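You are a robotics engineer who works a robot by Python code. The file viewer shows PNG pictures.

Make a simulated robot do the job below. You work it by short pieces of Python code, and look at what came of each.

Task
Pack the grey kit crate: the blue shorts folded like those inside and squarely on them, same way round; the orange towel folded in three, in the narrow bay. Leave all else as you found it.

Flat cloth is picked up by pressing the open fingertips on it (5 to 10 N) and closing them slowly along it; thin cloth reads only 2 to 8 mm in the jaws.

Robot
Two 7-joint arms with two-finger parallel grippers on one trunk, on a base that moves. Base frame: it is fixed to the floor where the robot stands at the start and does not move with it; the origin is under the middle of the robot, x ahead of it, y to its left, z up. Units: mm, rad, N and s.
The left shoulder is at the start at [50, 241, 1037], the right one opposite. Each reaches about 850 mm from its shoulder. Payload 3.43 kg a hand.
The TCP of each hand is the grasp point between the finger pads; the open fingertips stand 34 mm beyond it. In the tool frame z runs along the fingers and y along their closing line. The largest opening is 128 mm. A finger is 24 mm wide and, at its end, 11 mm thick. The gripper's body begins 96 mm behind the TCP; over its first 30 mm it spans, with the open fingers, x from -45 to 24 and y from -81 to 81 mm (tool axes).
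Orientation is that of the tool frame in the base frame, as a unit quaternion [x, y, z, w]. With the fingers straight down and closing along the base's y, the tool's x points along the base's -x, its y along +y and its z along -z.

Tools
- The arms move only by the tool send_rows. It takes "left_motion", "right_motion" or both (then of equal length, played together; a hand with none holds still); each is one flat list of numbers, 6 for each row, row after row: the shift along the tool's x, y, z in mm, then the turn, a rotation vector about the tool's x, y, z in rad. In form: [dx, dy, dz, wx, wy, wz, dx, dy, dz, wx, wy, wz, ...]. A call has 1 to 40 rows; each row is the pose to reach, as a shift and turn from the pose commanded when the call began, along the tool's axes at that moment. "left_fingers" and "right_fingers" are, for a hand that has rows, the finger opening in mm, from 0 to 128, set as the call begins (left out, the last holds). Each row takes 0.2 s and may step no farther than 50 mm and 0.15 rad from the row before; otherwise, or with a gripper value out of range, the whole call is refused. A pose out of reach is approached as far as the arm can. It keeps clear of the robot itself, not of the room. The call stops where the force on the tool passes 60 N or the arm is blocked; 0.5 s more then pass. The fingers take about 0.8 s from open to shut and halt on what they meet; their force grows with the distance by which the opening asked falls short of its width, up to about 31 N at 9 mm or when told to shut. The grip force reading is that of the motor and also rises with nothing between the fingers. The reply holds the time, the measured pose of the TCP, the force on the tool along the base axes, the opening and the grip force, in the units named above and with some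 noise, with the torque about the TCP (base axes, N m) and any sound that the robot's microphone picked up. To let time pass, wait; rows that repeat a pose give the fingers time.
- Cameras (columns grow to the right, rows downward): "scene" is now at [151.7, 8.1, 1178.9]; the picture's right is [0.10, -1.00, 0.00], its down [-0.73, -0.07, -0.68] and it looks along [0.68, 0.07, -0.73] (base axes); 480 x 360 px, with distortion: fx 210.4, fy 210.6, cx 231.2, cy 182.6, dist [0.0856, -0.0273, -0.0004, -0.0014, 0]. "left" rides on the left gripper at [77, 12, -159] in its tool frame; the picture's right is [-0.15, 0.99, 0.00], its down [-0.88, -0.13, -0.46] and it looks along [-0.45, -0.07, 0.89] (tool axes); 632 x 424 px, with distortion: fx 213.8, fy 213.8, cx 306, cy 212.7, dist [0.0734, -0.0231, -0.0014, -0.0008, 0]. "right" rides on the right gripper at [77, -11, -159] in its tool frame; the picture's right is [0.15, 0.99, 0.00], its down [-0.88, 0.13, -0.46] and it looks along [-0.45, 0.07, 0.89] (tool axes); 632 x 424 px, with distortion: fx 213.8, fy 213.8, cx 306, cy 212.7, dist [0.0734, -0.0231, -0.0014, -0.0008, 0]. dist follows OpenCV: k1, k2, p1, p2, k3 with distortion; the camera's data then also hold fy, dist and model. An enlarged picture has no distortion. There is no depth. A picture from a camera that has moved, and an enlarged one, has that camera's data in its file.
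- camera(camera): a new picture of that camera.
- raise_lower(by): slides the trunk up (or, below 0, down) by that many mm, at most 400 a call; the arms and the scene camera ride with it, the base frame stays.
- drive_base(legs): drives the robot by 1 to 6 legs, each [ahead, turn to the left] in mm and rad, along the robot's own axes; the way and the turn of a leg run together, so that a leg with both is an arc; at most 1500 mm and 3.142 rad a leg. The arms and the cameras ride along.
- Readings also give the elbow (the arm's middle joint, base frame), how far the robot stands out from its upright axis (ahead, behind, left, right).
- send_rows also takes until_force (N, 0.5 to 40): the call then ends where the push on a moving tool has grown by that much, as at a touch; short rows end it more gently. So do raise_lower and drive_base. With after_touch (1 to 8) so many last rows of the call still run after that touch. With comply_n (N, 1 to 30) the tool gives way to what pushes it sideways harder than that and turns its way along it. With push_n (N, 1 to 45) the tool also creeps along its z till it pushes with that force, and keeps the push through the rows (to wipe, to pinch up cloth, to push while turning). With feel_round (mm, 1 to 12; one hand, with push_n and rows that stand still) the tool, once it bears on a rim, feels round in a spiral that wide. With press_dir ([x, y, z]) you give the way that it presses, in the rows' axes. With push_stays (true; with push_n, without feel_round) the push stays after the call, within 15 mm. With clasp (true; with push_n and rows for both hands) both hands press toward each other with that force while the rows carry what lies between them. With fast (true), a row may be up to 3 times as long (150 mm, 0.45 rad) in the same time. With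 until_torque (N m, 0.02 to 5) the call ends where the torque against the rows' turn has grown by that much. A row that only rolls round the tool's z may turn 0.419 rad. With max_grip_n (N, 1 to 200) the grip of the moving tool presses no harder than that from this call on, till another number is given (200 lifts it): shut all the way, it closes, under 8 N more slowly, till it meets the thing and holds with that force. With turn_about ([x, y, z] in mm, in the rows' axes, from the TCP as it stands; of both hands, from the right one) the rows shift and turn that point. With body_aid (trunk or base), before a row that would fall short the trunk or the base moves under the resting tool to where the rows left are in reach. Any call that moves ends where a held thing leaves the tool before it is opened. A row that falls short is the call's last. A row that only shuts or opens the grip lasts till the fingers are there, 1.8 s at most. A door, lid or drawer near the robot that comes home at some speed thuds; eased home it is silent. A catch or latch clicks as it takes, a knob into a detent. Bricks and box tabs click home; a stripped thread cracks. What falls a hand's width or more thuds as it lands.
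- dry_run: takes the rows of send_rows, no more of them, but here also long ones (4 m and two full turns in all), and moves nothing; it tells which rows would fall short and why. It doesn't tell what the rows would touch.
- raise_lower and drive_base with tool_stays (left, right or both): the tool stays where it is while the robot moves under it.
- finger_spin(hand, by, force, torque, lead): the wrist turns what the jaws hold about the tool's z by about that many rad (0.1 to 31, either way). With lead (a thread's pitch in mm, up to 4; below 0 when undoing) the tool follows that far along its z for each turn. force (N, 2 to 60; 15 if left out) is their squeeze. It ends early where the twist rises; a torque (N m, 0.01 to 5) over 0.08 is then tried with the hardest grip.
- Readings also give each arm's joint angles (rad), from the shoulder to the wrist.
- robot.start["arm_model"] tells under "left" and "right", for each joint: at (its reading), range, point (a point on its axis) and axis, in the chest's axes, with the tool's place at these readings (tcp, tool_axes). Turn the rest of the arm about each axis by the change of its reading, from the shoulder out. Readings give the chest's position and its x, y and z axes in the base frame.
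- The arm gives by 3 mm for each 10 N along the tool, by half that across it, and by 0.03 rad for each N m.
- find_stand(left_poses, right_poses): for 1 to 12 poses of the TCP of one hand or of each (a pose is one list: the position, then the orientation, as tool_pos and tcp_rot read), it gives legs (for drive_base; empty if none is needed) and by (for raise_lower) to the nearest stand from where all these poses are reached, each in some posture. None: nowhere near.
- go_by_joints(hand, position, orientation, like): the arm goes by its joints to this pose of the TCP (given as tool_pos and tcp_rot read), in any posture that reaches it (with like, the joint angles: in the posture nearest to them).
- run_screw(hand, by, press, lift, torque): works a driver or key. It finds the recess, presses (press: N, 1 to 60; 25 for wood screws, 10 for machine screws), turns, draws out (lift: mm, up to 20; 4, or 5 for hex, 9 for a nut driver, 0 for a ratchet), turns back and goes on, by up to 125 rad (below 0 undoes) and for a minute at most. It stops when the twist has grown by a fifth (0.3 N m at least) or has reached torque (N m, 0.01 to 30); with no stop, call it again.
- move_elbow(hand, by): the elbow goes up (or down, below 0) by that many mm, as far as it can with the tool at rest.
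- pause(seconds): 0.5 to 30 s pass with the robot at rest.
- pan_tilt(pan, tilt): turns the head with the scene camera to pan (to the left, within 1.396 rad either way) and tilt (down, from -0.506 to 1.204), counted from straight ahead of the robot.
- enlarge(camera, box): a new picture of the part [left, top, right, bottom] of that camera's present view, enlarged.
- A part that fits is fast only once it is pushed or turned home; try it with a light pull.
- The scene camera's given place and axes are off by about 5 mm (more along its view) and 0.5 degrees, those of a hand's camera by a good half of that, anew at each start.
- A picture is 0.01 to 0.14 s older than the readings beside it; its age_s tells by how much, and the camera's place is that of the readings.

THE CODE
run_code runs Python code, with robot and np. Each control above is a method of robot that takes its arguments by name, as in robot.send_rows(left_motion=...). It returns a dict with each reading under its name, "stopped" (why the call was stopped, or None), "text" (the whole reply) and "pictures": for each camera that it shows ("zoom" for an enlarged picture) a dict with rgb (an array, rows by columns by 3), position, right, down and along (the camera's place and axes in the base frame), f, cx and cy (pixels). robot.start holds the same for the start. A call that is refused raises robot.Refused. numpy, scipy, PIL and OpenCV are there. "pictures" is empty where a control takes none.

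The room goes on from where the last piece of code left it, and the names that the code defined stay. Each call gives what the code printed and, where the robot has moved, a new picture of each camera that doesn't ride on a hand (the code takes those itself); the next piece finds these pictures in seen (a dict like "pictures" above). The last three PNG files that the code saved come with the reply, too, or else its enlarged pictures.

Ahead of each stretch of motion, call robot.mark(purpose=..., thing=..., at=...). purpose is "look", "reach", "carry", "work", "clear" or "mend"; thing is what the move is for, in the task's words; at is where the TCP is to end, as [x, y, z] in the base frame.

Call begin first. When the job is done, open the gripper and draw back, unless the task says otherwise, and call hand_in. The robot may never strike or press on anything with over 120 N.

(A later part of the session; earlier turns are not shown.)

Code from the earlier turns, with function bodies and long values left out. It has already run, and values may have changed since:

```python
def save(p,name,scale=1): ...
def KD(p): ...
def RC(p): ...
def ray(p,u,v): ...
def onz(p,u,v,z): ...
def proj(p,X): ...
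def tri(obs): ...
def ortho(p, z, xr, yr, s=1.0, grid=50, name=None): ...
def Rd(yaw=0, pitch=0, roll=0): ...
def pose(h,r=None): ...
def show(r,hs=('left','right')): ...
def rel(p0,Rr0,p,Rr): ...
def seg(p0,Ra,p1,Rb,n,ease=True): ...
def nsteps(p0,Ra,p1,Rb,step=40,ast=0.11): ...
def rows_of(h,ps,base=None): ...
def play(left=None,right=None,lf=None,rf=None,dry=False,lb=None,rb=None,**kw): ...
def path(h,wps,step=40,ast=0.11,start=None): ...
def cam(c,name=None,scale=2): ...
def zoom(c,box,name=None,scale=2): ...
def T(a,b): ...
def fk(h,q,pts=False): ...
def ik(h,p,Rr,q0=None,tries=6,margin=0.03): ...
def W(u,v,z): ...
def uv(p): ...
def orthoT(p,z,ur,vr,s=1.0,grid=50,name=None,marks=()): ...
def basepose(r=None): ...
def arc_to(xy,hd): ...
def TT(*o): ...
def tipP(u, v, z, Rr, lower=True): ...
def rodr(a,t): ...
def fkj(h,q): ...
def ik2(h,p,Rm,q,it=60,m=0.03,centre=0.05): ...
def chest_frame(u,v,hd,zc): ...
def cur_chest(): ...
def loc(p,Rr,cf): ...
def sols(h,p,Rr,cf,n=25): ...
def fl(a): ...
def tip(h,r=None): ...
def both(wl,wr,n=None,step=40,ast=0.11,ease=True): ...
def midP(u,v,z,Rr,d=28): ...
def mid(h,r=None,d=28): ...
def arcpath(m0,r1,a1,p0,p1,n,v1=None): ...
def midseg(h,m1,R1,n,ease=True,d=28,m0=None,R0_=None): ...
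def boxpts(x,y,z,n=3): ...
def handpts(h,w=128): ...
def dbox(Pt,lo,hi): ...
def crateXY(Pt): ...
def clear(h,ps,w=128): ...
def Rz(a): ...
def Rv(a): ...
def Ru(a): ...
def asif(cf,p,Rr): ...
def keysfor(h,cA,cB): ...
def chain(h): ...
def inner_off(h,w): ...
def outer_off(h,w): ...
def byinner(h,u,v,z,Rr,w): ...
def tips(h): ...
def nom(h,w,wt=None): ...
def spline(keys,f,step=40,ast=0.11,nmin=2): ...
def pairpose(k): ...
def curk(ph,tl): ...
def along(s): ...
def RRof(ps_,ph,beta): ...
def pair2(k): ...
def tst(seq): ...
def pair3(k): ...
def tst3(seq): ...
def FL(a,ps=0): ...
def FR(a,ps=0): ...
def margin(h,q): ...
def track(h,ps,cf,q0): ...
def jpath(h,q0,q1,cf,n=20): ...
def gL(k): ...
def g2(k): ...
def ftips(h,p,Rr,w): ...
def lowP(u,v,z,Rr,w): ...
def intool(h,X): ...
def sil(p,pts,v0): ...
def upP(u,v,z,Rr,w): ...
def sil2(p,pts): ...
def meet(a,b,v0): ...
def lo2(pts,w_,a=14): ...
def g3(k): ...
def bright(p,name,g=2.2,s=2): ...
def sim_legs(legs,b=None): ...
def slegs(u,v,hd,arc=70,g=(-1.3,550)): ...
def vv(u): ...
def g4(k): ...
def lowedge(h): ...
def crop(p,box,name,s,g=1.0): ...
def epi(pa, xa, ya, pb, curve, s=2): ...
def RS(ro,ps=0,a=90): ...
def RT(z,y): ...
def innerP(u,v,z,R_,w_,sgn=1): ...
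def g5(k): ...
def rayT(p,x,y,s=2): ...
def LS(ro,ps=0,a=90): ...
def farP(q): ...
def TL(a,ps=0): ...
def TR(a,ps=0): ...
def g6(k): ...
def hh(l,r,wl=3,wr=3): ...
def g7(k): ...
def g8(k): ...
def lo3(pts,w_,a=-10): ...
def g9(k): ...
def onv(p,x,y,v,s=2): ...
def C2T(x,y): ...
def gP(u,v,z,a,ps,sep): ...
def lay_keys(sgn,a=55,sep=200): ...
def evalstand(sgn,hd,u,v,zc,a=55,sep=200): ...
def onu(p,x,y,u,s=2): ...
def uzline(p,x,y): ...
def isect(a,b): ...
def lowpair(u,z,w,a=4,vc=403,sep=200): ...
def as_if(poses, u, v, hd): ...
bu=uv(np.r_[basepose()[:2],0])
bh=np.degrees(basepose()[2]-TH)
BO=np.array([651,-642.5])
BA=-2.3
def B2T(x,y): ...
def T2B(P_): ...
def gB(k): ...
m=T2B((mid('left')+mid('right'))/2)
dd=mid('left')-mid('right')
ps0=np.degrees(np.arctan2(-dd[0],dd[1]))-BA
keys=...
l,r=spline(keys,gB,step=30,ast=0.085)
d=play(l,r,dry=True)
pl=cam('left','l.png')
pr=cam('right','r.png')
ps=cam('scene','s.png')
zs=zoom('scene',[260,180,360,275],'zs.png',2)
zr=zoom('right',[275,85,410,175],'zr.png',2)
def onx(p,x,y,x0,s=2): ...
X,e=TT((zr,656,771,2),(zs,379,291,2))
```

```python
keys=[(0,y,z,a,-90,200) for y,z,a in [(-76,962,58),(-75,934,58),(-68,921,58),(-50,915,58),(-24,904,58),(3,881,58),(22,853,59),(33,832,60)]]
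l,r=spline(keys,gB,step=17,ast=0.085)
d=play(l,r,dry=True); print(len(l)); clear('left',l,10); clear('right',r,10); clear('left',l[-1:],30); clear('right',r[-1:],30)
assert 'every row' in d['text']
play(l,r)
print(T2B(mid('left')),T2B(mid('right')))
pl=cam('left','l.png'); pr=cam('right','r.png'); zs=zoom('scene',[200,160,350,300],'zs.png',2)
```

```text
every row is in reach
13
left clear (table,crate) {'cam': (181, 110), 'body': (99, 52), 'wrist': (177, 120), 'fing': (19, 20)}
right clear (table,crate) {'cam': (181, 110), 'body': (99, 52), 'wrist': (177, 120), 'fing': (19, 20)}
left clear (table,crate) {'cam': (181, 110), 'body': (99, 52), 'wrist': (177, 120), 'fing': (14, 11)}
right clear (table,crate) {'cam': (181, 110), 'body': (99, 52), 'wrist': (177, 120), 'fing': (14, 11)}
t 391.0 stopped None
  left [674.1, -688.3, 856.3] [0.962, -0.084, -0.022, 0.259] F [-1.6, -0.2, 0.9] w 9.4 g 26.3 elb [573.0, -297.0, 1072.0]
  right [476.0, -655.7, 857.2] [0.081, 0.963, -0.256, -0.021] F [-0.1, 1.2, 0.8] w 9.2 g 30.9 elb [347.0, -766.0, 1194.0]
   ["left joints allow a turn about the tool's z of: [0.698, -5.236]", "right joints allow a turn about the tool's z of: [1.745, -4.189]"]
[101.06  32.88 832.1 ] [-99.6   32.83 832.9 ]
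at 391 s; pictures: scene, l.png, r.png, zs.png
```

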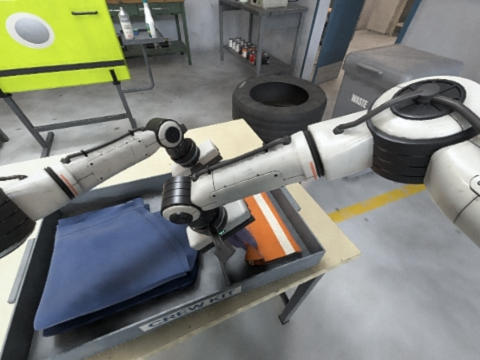

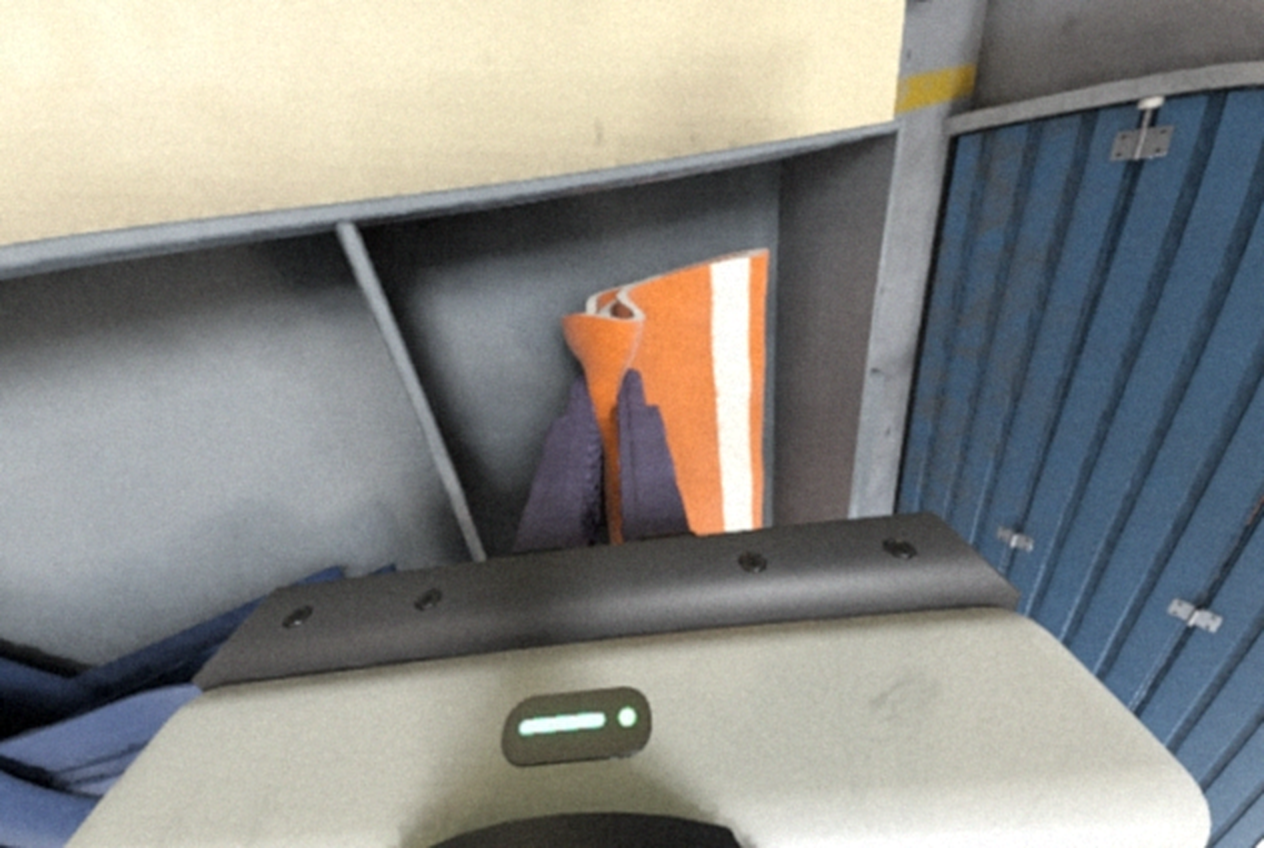

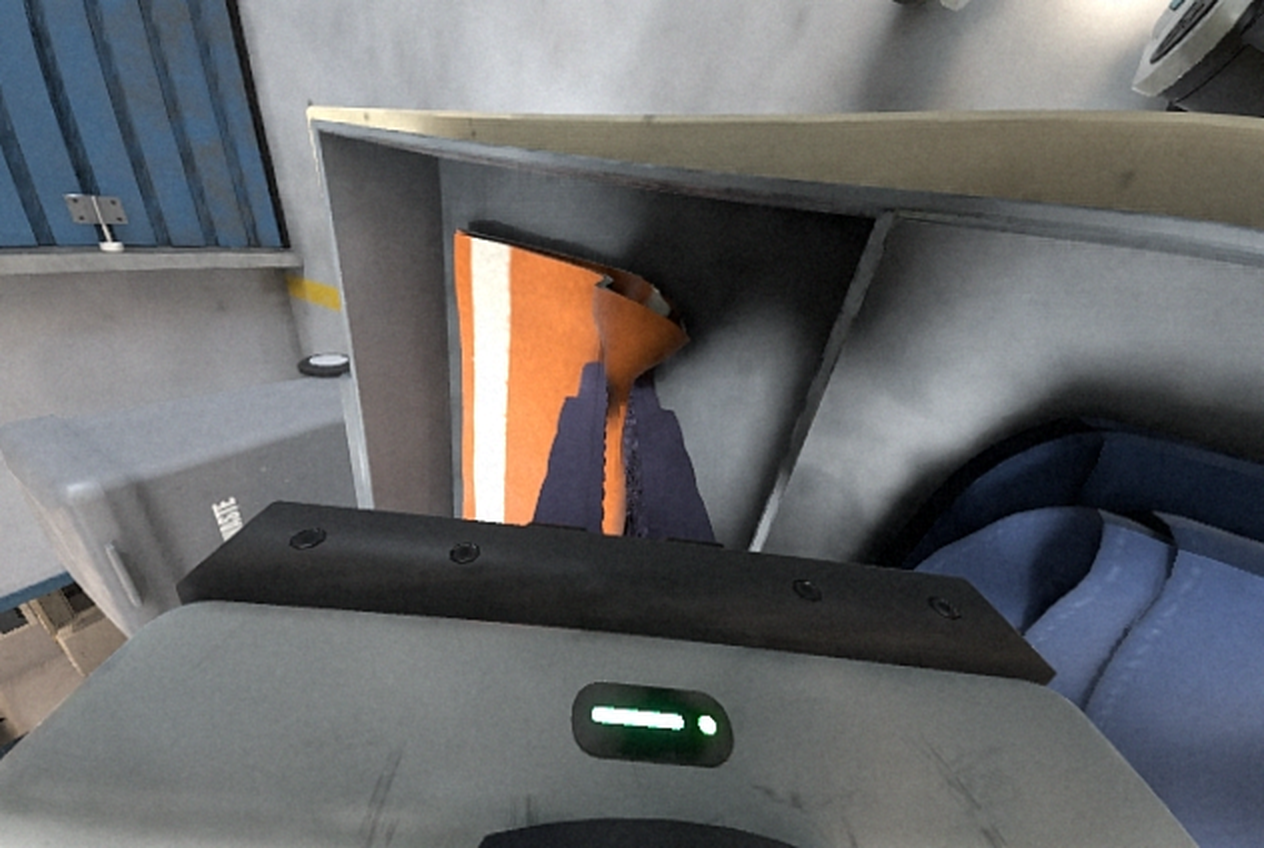

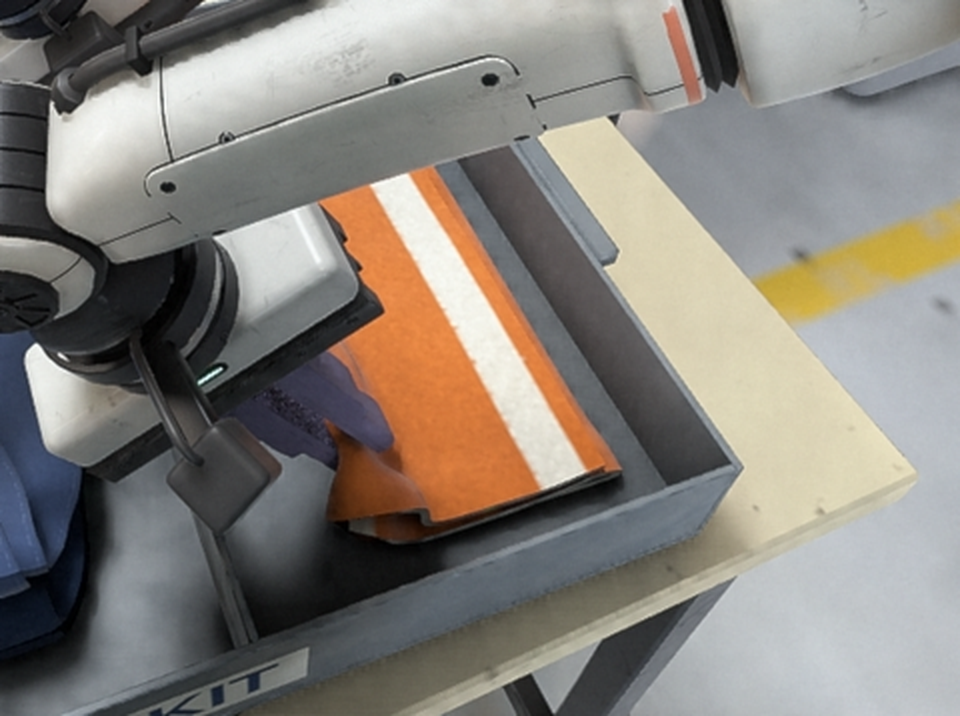

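```python
for n,p,x,y,z in [('apexA far',pl,768,250,820),('apexA near',pr,455,235,820),('apexA near',zs,622,472,817),('floor/wall',pl,779,260,805),('floor/wall',pr,443,240,805),('floor/wall',zs,665,482,805)]:
    print(n,T2B(uv(onz(p,x/2,y/2,z))).round(1))
kr=[(0,y,z,a,-90,200) for y,z,a in [(33,832,60),(32,833,60),(44,846,60),(58,868,61),(72,900,62),(80,950,64)]]
l,r=spline(kr[1:],gB,step=18,ast=0.085)
a_,b_=gB(kr[1]); l=[a_]*3+l; r=[b_]*3+r
d=play(l,r,dry=True); print(len(l)); clear('left',l,32); clear('right',r,32)
print([clear('right',[p],32)['fing'][1] for p in r[2:8]])
```

```text
apexA far [142.2 -80.8 820. ]
apexA near [-148.7  -81.1  820. ]
apexA near [-157.8  -86.2  817. ]
floor/wall [ 131.7 -106.6  805. ]
floor/wall [-141.9 -107.5  805. ]
floor/wall [-165.3 -109.6  805. ]
every row is in reach
12
left clear (table,crate) {'cam': (182, 111), 'body': (100, 52), 'wrist': (178, 120), 'fing': (14, 6)}
right clear (table,crate) {'cam': (182, 111), 'body': (100, 52), 'wrist': (178, 120), 'fing': (14, 6)}
right clear (table,crate) {'cam': (182, 111), 'body': (100, 52), 'wrist': (178, 120), 'fing': (14, 12)}
right clear (table,crate) {'cam': (187, 116), 'body': (106, 60), 'wrist': (183, 128), 'fing': (20, 6)}
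right clear (table,crate) {'cam': (200, 129), 'body': (118, 73), 'wrist': (196, 140), 'fing': (33, 6)}
right clear (table,crate) {'cam': (215, 144), 'body': (134, 84), 'wrist': (212, 155), 'fing': (47, 10)}
right clear (table,crate) {'cam': (231, 160), 'body': (150, 96), 'wrist': (227, 169), 'fing': (61, 13)}
right clear (table,crate) {'cam': (246, 175), 'body': (166, 109), 'wrist': (243, 184), 'fing': (77, 14)}
[12, 6, 6, 10, 13, 14]
at 391 s; pictures: scene
```

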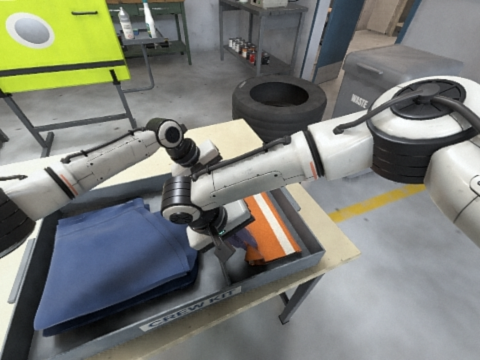

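```python
kr=[(0,y,z,a,-90,200) for y,z,a in [(32,832,60),(42,847,60),(54,870,61),(68,902,62),(80,950,64)]]
l,r=spline(kr,gB,step=18,ast=0.085)
a_,b_=gB(kr[0]); l=[a_]*3+l; r=[b_]*3+r
d=play(l,r,dry=True); clear('left',l,30); clear('right',r,30)
assert 'every row' in d['text']
robot.mark(purpose='clear',thing='orange towel',at=[float(x) for x in r[-1][0]])
play(l,r,30,30)
pl=cam('left','l.png'); pr=cam('right','r.png'); zs=zoom('scene',[200,160,350,300],'zs.png',2)
```

```text
every row is in reach
left clear (table,crate) {'cam': (181, 110), 'body': (99, 51), 'wrist': (177, 120), 'fing': (14, 8)}
right clear (table,crate) {'cam': (181, 110), 'body': (99, 51), 'wrist': (177, 120), 'fing': (14, 8)}
t 393.9 stopped None
  left [680.1, -643.8, 976.0] [0.971, -0.08, -0.018, 0.222] F [0.5, 2.1, -0.6] w 30.4 g 0.1 elb [593.0, -266.0, 1132.0]
  right [483.4, -610.0, 974.7] [0.079, 0.971, -0.225, -0.02] F [-1.2, 0.8, -0.5] w 30.2 g 0.1 elb [344.0, -756.0, 1251.0]
   ["left joints allow a turn about the tool's z of: [0.873, -5.061]", "right joints allow a turn about the tool's z of: [1.745, -4.189]"]
at 394 s; pictures: scene, l.png, r.png, zs.png
```

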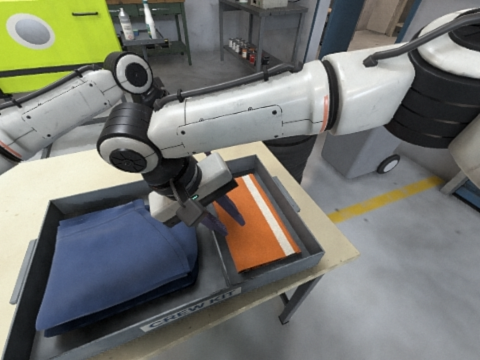

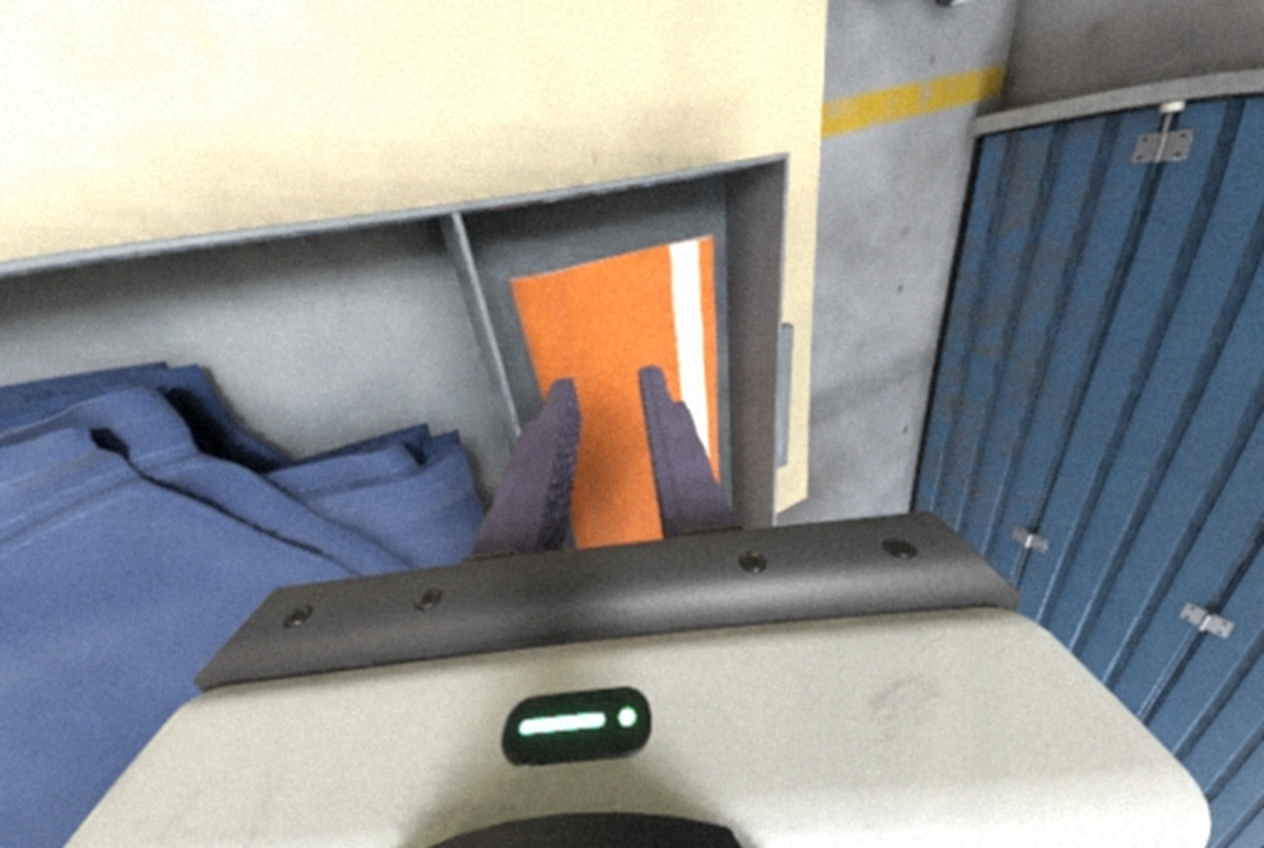

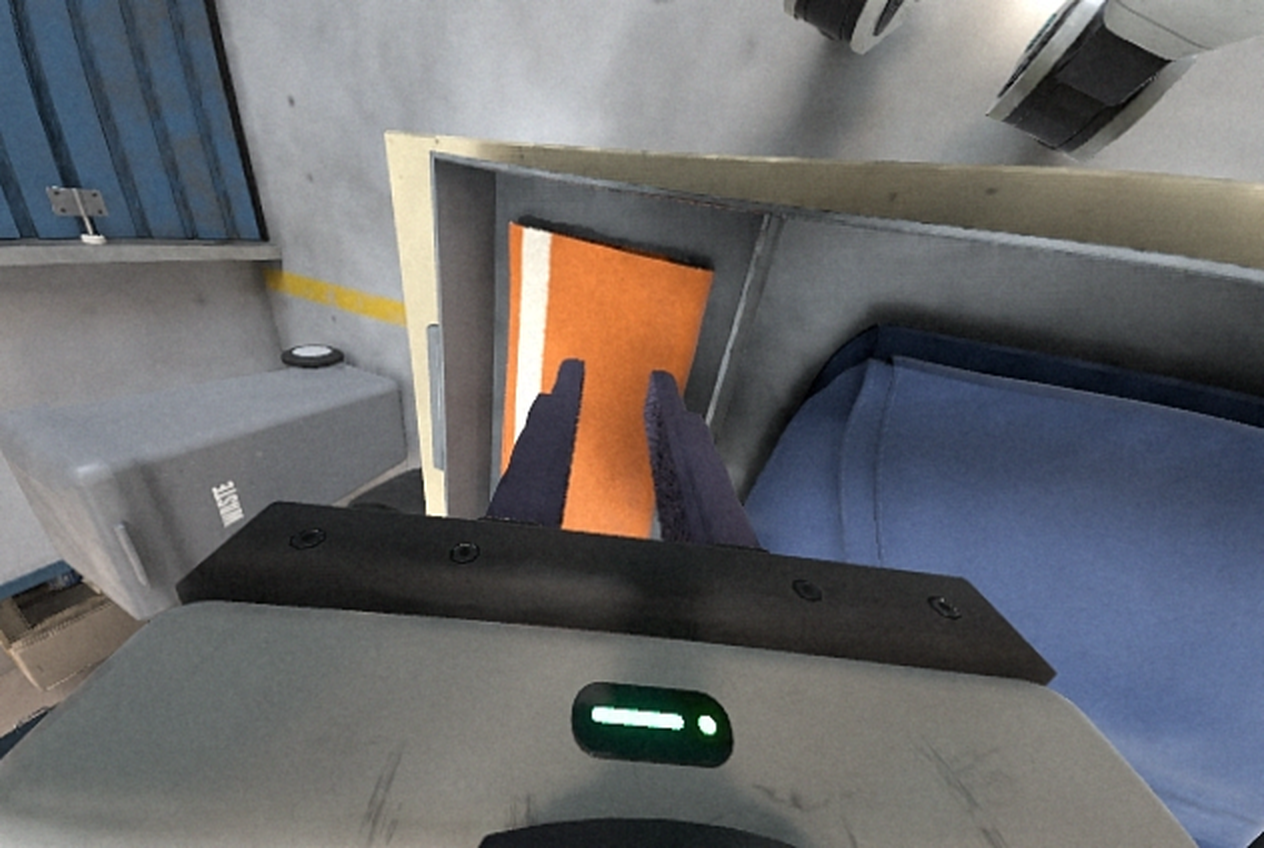

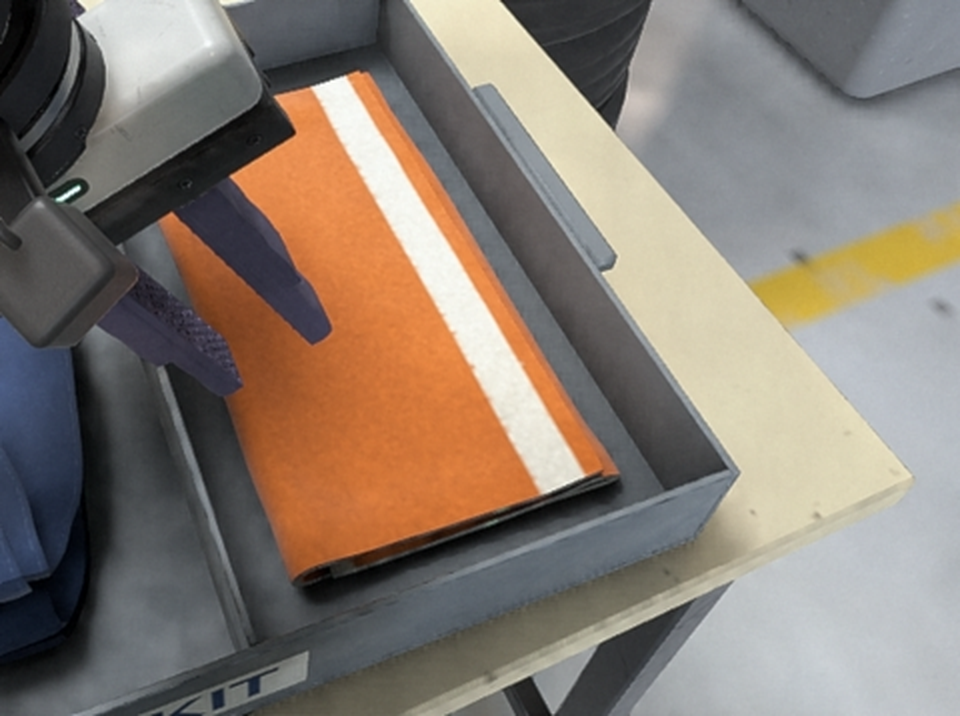

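```python
z1=zoom('scene',[232,235,312,295]); bright(z1,'z1.png',0.6)
z2=zoom('scene',[15,180,225,340]); bright(z2,'z2.png',0.7)
z3=zoom('left',[0,160,250,330]); bright(z3,'z3.png',0.7)
for n,p,x,y in [('far A',pl,713,237),('far B',pl,511,279),('near A',pr,511,223),('near B',pr,713,269)]:
    print(n,T2B(uv(onz(p,x/2,y/2,820))).round(1))
```

```text
far A [142.2 -80.9 820. ]
far B [143.4  84.8 820. ]
near A [-150.7  -80.4  820. ]
near B [-148.5   84.   820. ]
at 394 s; pictures: z1.png, z2.png, z3.png
```

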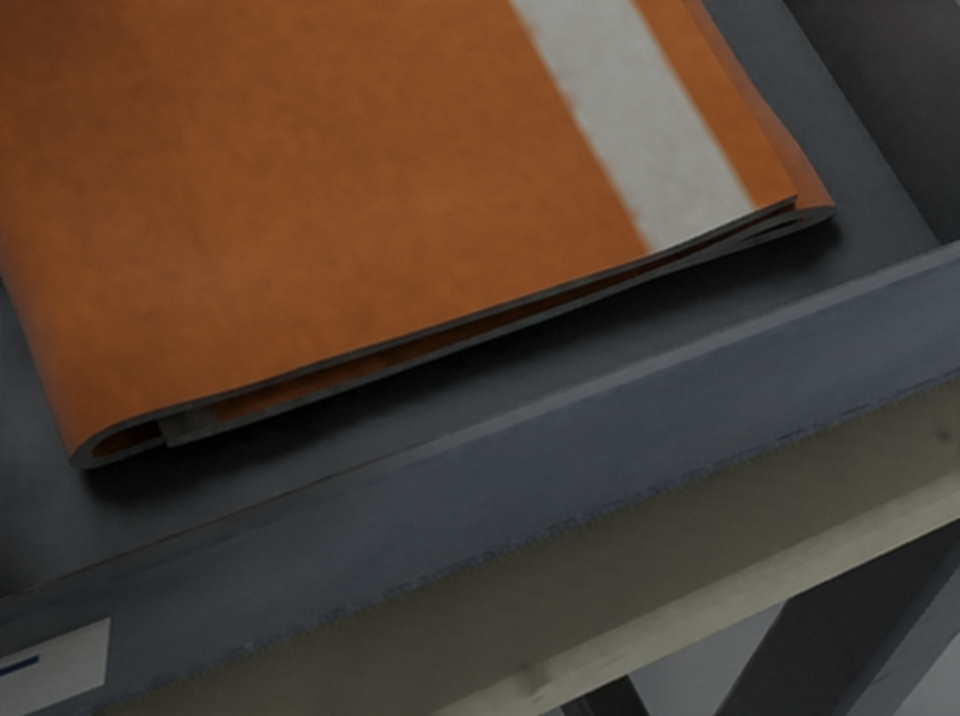

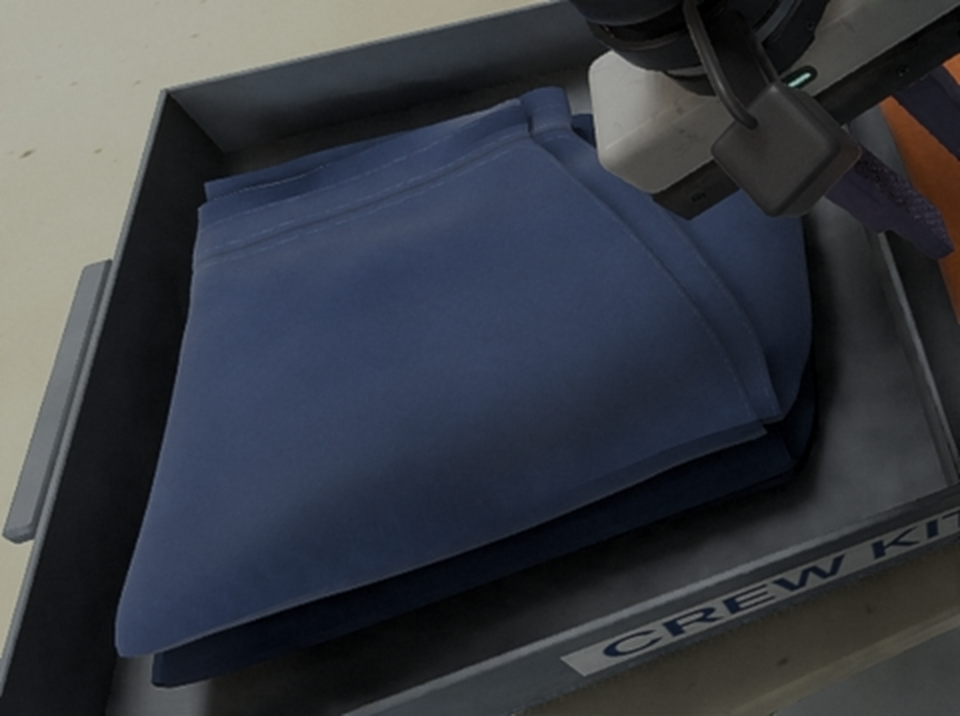

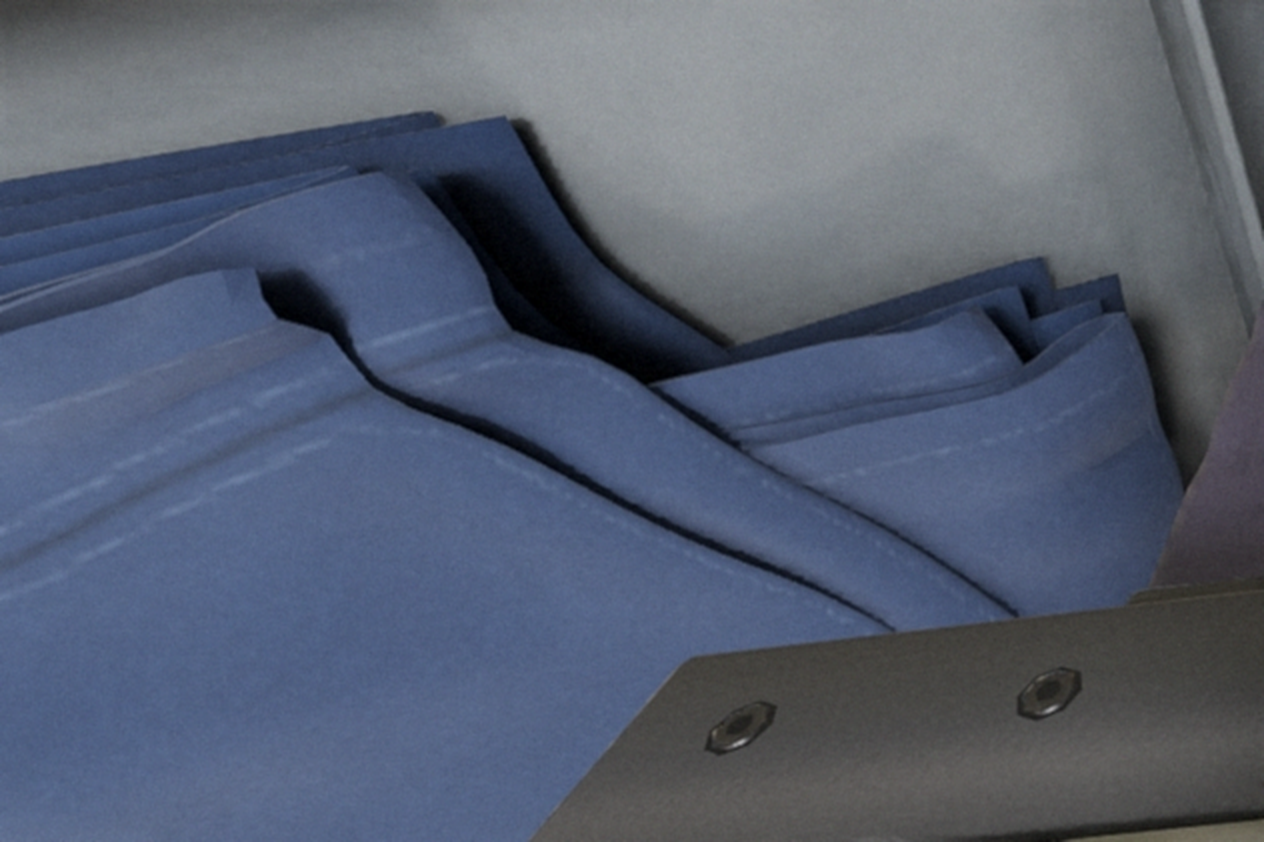

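```python
m=(mid('left')+mid('right'))/2
cE=bu+Rz(bh).apply([385,0,0])
keys=[(m[0],m[1],m[2],64,-92.3,200),(612,-556,1000,62,-66,290),(565,-550,1040,58,-38,420),(cE[0],cE[1],1055,55,bh,500)]
l,r=spline(keys,lambda k:gP(*k),step=40,ast=0.11)
d=play(l,r,dry=True); print(len(l),min(hh(l,r,90,90))); clear('left',l,90); clear('right',r,90)
if 'every row' in d['text']:
    robot.mark(purpose='clear',thing='grey kit crate',at=[float(x) for x in r[-1][0]])
    play(l,r,90,90)
    ps=cam('scene','s.png'); zs=zoom('scene',[0,125,340,360],'zs.png',2)
```

```text
left hand would fall short: row 13, 14 (row 13: joint 4 at its end (1 is at the shoulder); short by 9.0 mm and 0.017 rad; the last pose is in reach with the trunk moved by -50.0 mm; with body_aid the robot looks for a place from which the rows are in reach)
right hand would fall short: row 10, 11, 12, 13, 14 (row 10: joint 4 at its end (1 is at the shoulder); short by 18.0 mm and 0.07 rad; the last pose is in reach with the trunk moved by -50.0 mm; with body_aid the robot looks for a place from which the rows are in reach)
14 72
left clear (table,crate) {'cam': (311, 240), 'body': (232, 175), 'wrist': (309, 251), 'fing': (126, 59)}
right clear (table,crate) {'cam': (311, 240), 'body': (232, 166), 'wrist': (309, 245), 'fing': (126, 56)}
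at 394 s; pictures: scene
```

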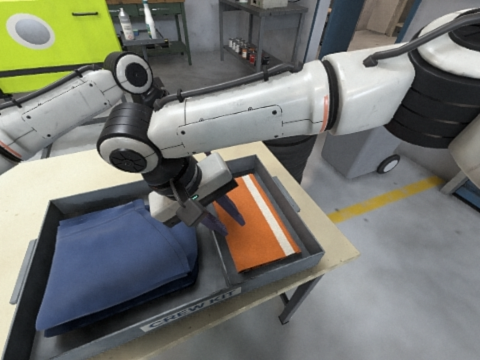

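```python
cE=bu+Rz(bh).apply([465,0,0])
keys=[(m[0],m[1],m[2],64,-92.3,200),(640,-568,1005,61,-66,290),(624,-574,1055,56,-38,420),(cE[0],cE[1],1085,52,bh,520)]
l,r=spline(keys,lambda k:gP(*k),step=40,ast=0.11)
d=play(l,r,dry=True); print(len(l),min(hh(l,r,90,90))); clear('left',l,90); clear('right',r,90)
if 'every row' in d['text']:
    robot.mark(purpose='clear',thing='grey kit crate',at=[float(x) for x in r[-1][0]])
    play(l,r,90,90)
    ps=cam('scene','s.png'); zs=zoom('scene',[0,125,340,360],'zs.png',2)
```

```text
every row is in reach
14 72
left clear (table,crate) {'cam': (312, 241), 'body': (232, 174), 'wrist': (309, 250), 'fing': (126, 59)}
right clear (table,crate) {'cam': (311, 240), 'body': (232, 167), 'wrist': (309, 245), 'fing': (126, 56)}
t 397.6 stopped None
  left [646.6, -412.1, 1106.3] [0.815, 0.48, 0.165, 0.281] F [-1.1, 0.1, 1.6] w 90.3 g 0.1 elb [546.0, -62.0, 1183.0]
  right [394.0, -867.9, 1107.2] [-0.479, 0.816, -0.28, 0.163] F [-2.3, 1.7, 0.4] w 90.1 g 0.0 elb [18.0, -960.0, 1254.0]
   ["left joints allow a turn about the tool's z of: [2.443, -3.491]", "right joints allow a turn about the tool's z of: [3.316, -2.618]"]
at 398 s; pictures: scene, s.png, zs.png
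```

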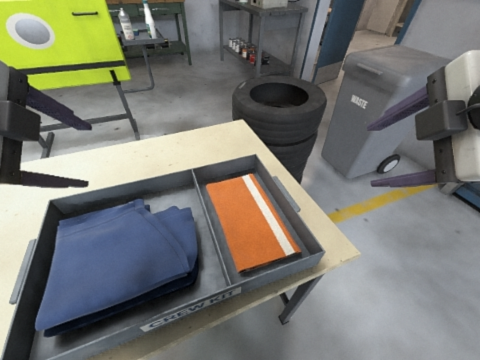

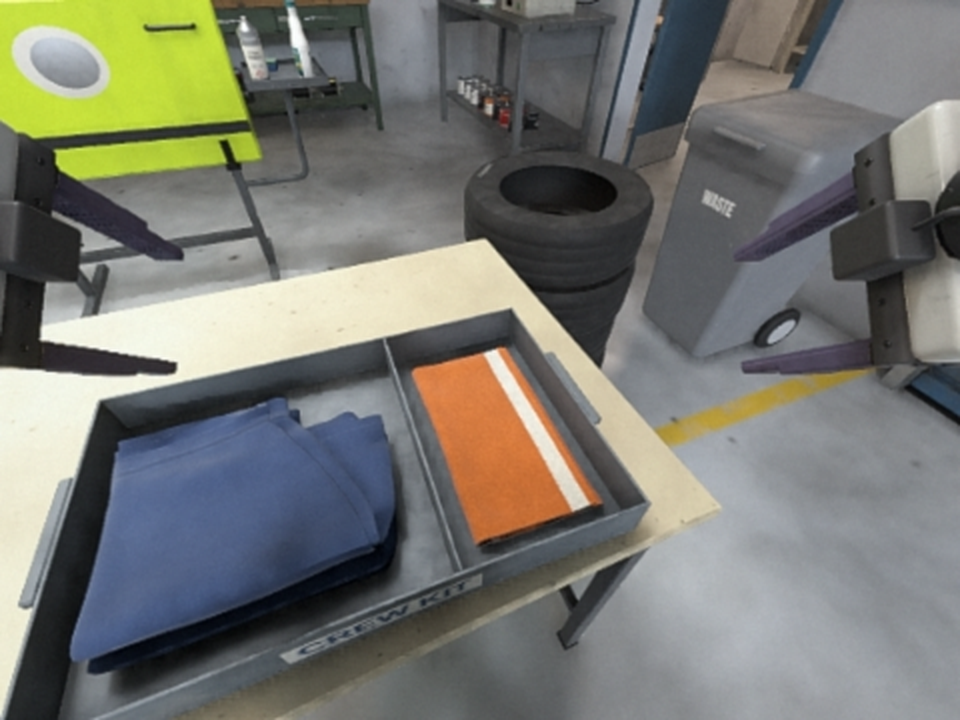

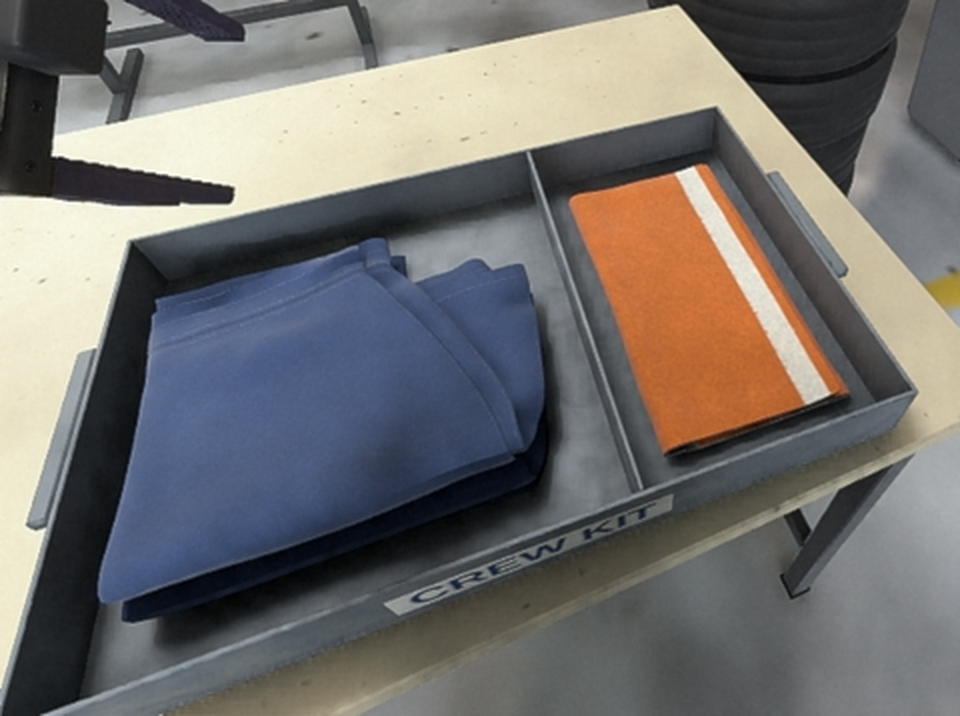

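Request:
hand_in()

```text
Handed in.
```

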